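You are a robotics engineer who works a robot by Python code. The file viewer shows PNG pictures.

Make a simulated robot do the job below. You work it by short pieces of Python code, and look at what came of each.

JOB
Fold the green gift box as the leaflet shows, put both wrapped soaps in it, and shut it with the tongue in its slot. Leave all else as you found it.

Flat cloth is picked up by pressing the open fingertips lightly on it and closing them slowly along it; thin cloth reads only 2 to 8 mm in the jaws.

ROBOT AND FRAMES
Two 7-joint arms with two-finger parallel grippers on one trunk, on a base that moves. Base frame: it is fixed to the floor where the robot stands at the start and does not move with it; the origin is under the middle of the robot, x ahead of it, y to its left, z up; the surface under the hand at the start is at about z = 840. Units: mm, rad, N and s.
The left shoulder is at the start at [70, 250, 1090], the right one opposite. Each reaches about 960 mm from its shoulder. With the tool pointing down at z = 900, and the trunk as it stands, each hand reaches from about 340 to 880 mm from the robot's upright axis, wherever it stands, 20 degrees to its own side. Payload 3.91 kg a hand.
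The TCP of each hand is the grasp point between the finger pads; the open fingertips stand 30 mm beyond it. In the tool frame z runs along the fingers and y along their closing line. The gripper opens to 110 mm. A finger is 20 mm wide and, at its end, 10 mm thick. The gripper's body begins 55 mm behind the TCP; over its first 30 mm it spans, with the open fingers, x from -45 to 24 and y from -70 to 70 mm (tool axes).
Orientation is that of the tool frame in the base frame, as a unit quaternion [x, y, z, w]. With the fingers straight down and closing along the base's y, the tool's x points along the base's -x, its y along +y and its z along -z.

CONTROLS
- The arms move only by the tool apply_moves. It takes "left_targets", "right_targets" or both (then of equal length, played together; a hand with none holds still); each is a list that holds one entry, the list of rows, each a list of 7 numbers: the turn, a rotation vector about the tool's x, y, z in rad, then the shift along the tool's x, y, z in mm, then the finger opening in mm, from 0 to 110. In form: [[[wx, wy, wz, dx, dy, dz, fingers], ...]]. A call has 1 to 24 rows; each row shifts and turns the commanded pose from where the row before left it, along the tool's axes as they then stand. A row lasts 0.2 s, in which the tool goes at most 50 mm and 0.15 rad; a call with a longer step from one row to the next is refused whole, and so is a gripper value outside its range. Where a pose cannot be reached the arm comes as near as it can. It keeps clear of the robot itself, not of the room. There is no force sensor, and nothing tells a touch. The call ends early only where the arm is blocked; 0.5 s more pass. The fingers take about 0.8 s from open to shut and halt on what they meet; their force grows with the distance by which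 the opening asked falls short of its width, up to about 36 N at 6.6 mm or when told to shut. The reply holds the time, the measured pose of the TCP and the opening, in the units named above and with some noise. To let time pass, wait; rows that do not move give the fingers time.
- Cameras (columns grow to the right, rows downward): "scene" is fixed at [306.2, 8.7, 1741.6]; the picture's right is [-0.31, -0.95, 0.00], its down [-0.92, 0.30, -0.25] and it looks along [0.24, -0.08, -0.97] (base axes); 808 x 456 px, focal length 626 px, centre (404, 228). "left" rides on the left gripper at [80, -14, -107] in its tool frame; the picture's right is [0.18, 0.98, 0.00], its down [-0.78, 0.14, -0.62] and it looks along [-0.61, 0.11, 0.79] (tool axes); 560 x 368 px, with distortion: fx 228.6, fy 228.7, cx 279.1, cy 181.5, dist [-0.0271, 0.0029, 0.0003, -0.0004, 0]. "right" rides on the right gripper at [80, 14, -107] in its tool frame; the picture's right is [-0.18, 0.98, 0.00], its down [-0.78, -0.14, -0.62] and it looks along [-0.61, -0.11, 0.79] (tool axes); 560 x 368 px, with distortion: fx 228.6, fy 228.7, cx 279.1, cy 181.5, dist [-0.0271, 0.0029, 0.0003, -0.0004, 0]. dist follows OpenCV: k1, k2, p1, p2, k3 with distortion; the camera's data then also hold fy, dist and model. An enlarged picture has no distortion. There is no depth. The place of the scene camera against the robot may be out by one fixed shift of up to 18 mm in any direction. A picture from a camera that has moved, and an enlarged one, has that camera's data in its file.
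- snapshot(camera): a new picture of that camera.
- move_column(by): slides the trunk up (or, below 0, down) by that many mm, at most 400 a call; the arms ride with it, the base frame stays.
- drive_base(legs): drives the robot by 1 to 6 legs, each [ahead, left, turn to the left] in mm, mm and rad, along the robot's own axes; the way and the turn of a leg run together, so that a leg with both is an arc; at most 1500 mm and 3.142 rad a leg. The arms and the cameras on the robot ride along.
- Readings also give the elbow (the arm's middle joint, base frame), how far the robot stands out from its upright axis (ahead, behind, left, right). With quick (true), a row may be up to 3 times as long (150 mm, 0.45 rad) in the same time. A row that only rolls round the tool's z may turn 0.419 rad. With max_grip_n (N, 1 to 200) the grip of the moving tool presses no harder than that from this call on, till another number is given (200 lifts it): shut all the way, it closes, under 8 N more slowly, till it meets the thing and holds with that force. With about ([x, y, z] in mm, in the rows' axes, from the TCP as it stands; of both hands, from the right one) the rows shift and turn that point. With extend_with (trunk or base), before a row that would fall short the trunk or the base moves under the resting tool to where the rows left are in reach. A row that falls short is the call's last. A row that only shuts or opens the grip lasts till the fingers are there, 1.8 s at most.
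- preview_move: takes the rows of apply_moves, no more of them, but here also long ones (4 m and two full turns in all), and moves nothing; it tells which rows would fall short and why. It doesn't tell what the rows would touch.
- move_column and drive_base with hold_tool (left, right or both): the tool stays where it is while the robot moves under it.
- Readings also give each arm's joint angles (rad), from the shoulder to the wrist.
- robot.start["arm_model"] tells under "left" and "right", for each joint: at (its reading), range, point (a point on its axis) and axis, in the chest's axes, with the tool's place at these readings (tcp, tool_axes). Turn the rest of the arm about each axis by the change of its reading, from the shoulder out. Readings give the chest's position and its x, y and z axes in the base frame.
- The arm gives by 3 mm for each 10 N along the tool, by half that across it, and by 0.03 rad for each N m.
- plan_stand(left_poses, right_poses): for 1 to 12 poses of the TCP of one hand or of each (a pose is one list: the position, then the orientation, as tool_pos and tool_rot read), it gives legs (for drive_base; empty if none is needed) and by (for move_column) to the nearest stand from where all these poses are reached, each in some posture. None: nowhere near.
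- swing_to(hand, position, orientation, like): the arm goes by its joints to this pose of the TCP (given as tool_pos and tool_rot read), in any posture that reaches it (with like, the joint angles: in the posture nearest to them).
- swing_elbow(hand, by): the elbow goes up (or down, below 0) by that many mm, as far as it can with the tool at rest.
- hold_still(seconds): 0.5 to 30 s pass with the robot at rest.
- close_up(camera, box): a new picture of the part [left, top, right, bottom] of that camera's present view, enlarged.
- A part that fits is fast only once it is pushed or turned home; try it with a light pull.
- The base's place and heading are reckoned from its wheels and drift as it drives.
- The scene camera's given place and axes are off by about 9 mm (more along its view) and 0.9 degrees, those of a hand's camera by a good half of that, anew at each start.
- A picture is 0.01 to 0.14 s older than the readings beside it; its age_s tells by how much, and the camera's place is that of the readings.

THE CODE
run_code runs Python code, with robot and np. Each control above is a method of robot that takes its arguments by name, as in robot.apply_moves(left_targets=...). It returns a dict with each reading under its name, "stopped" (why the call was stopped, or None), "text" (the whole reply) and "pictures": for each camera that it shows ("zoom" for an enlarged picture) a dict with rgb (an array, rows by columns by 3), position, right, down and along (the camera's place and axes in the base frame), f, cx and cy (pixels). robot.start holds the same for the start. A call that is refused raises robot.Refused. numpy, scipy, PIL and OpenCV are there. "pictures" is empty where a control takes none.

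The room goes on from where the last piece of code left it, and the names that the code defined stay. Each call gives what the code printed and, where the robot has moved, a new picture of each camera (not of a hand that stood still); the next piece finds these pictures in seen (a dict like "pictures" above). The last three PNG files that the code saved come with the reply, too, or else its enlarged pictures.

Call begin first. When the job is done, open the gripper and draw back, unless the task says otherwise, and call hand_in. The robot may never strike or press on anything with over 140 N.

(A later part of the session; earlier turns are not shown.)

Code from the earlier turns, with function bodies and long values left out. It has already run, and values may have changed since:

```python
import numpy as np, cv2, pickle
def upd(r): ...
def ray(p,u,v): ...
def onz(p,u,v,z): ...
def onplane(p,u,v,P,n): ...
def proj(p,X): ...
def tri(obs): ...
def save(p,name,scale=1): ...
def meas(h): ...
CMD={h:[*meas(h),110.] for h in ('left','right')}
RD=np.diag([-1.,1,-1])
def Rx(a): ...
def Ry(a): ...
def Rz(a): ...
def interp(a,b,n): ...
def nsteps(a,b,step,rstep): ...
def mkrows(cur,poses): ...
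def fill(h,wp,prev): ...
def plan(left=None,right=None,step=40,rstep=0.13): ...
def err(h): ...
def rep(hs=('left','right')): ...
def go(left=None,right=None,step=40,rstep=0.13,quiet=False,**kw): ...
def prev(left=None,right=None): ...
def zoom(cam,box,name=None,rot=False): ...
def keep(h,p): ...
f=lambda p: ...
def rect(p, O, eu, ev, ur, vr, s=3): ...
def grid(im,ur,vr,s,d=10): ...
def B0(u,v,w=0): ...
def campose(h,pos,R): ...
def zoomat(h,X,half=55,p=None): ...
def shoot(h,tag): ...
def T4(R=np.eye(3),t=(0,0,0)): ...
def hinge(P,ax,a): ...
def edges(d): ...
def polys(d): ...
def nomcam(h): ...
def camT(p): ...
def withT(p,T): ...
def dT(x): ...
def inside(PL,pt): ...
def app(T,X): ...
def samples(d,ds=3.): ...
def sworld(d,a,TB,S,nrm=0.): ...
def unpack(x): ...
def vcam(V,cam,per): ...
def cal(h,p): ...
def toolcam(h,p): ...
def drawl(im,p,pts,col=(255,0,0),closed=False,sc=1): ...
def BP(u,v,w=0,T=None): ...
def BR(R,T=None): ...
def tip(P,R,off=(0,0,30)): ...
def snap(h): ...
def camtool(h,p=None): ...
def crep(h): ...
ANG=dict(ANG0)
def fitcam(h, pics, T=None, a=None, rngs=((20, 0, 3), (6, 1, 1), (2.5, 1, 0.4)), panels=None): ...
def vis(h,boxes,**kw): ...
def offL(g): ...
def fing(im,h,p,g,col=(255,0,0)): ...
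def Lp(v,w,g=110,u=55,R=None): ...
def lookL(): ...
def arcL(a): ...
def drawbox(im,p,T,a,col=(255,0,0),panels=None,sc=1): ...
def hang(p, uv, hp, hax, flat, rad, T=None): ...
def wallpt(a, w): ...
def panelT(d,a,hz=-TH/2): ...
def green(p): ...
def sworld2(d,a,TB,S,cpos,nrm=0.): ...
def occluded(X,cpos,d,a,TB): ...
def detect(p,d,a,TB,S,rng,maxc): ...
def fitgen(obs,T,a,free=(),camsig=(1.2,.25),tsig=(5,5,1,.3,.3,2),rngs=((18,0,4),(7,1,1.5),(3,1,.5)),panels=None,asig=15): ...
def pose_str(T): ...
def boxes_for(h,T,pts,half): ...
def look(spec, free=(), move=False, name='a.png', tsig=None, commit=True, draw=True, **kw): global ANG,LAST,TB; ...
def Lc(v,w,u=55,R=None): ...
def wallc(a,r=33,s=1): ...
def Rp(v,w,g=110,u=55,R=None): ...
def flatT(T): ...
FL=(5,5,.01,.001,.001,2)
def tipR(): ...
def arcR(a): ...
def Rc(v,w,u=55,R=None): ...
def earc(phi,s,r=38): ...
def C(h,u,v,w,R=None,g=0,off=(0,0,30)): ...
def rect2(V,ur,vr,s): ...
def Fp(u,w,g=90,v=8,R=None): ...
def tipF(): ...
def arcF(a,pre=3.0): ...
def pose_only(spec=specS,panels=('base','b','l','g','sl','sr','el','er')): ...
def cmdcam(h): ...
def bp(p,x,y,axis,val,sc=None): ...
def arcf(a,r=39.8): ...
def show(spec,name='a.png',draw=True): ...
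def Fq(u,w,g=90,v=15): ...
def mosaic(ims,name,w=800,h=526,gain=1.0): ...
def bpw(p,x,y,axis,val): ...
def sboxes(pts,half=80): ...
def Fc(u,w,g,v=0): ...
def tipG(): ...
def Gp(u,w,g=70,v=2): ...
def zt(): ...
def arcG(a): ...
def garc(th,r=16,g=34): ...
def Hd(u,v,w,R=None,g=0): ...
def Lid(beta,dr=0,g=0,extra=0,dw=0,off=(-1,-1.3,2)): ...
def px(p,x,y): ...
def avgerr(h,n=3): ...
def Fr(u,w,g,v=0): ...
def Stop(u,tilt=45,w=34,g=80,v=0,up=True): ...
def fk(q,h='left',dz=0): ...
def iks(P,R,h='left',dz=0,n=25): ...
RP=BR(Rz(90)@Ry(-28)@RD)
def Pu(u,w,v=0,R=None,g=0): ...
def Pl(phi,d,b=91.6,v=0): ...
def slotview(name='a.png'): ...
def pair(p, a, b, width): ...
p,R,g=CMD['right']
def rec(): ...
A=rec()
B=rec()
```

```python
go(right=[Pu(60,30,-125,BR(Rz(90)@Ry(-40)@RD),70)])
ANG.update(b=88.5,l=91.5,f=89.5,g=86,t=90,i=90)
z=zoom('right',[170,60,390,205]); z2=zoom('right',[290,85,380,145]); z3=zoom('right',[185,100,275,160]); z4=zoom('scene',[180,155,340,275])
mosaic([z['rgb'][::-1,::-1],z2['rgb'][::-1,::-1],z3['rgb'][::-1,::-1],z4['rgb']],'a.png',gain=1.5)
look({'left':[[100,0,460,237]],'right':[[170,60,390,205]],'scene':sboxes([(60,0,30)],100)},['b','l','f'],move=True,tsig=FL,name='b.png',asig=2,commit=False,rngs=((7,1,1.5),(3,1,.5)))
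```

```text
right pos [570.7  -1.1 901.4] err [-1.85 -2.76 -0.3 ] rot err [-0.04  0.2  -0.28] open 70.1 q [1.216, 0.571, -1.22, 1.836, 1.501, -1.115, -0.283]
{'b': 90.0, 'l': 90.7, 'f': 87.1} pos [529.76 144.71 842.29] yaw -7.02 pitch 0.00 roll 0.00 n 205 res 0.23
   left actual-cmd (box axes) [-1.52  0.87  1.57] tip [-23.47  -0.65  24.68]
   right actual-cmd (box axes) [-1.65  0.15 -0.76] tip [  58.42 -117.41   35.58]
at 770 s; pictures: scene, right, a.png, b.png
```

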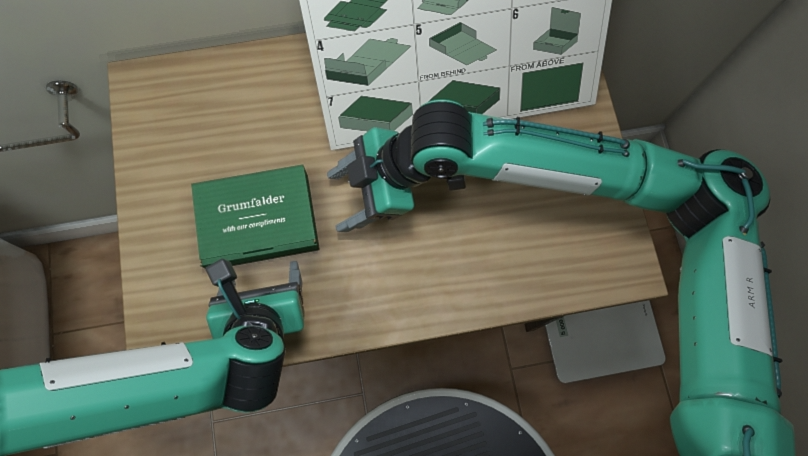

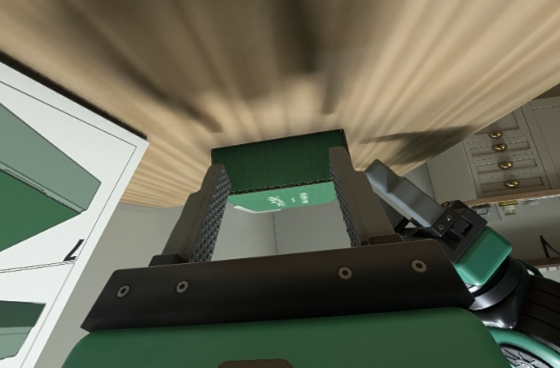

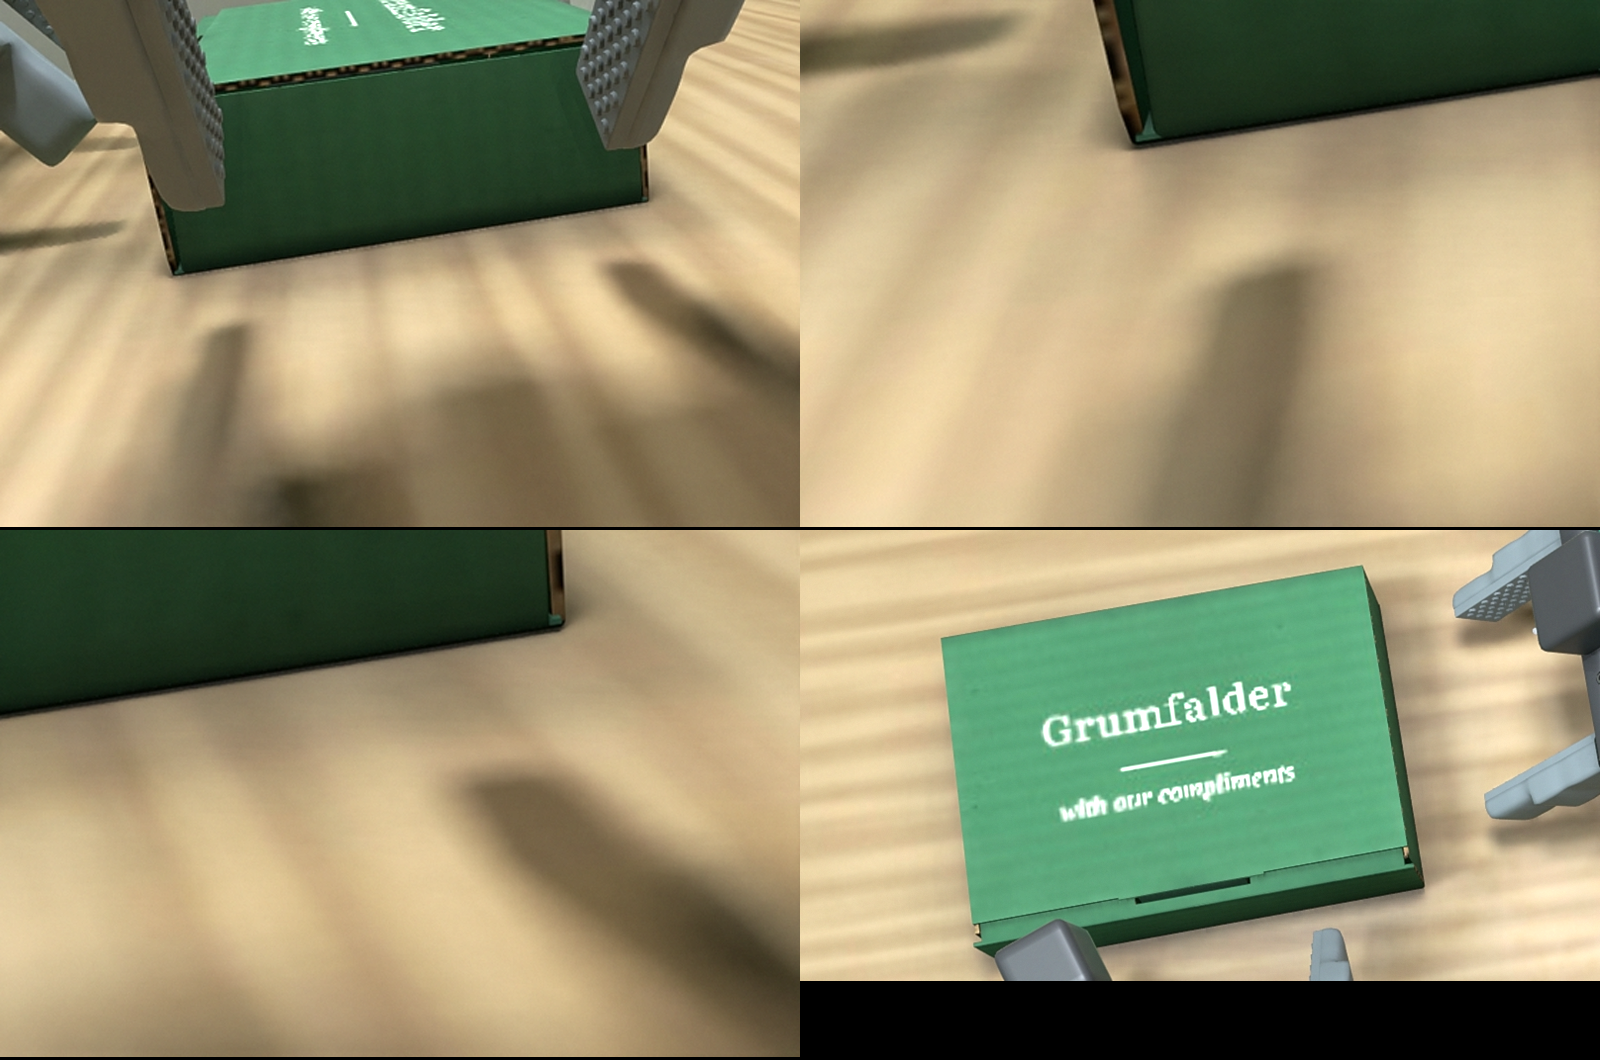

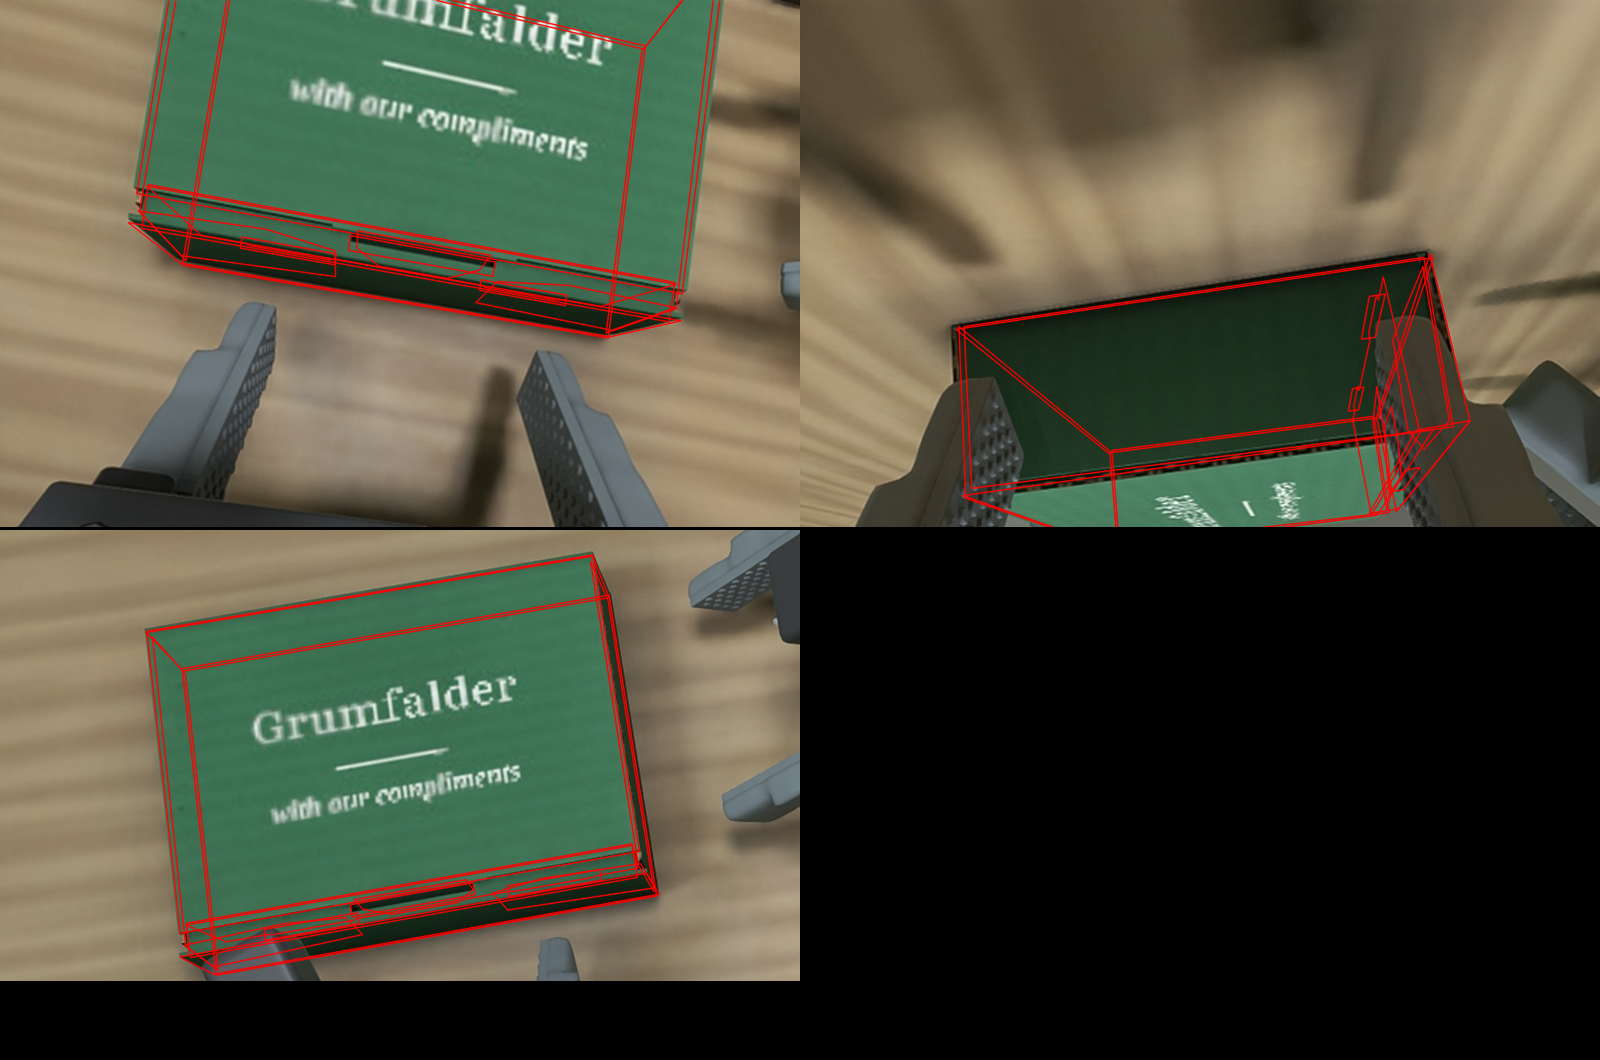

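```python
lp=[Stop(-25,40,w=80,v=10,g=100),Stop(-40,35,w=150,v=130,g=105),Stop(-40,30,w=190,v=210,g=105)]
rp=[Pu(40,70,-150,BR(Rz(90)@Ry(-35)@RD),100),Pu(0,140,-220,RP,105),(np.array([450,-200,1040.]),BR(Rz(70)@Ry(-10)@RD),105)]
prev(left=lp,right=rp)
go(left=lp,right=rp)
upd(robot.hold_still(seconds=10))
s=snap('scene'); z=zoom('scene',[180,155,340,275])
mosaic([robot.start['pictures']['scene']['rgb'],s['rgb'],z['rgb'],zoom('scene',[290,0,630,192])['rgb']],'a.png')
```

```text
every row is in reach
left pos [ 490.   360.6 1054.8] err [-1.43 -0.03  1.53] rot err [ 0.16  0.14 -0.3 ] open 104.7 q [-0.332, 1.866, 0.611, 2.251, -1.543, 1.199, 0.759]
right pos [ 449.  -201.5 1041.7] err [-1.  -1.5  1.7] rot err [ 0.19  0.03 -0.27] open 104.9 q [1.593, 0.942, -1.164, 2.197, 1.805, -1.728, 0.195]
at 783 s; pictures: scene, right, left, a.png
```

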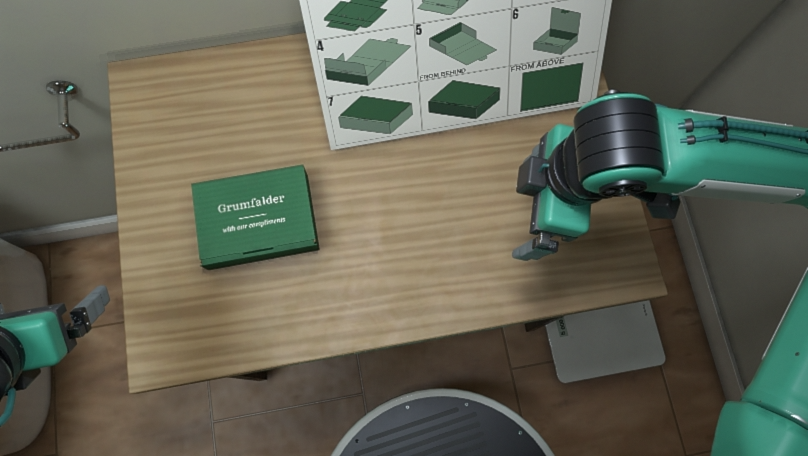

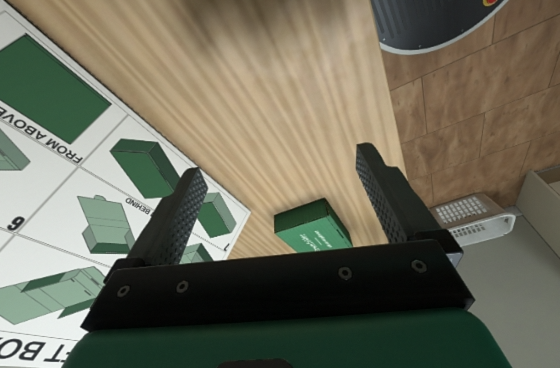

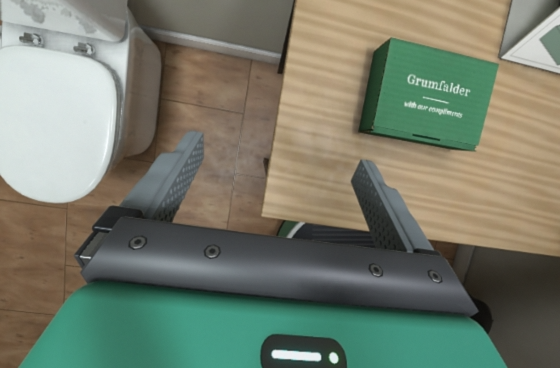

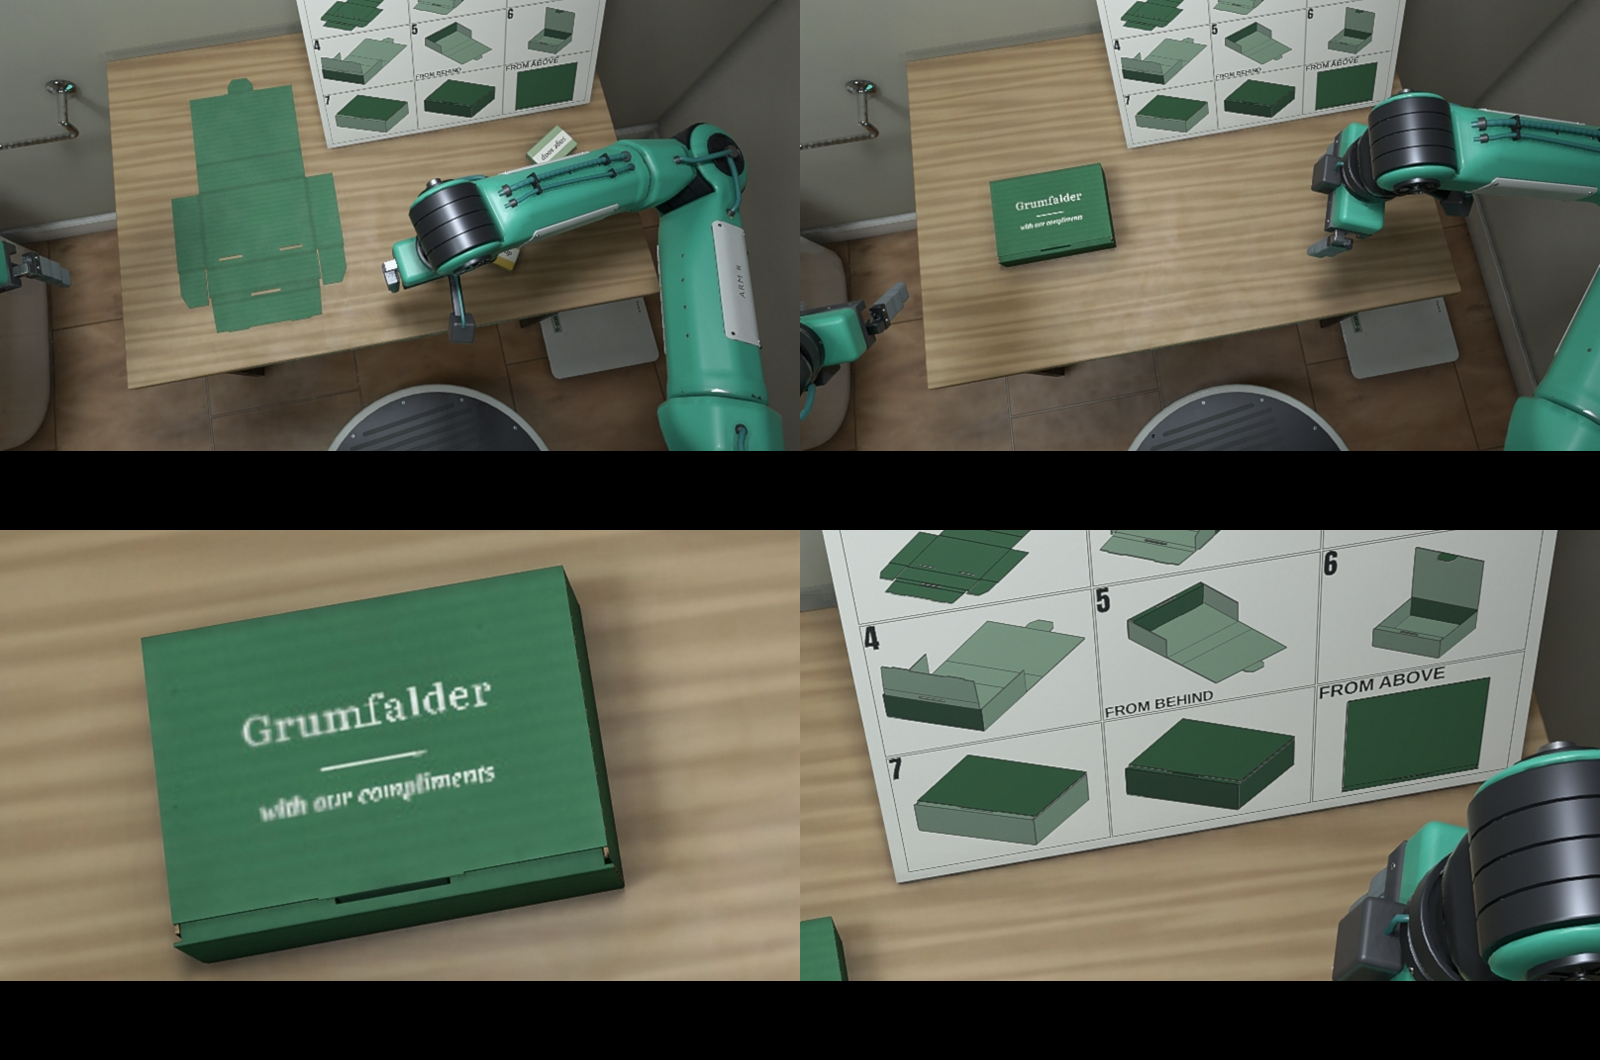

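Request:
hand_in()

```text
Handed in.
```

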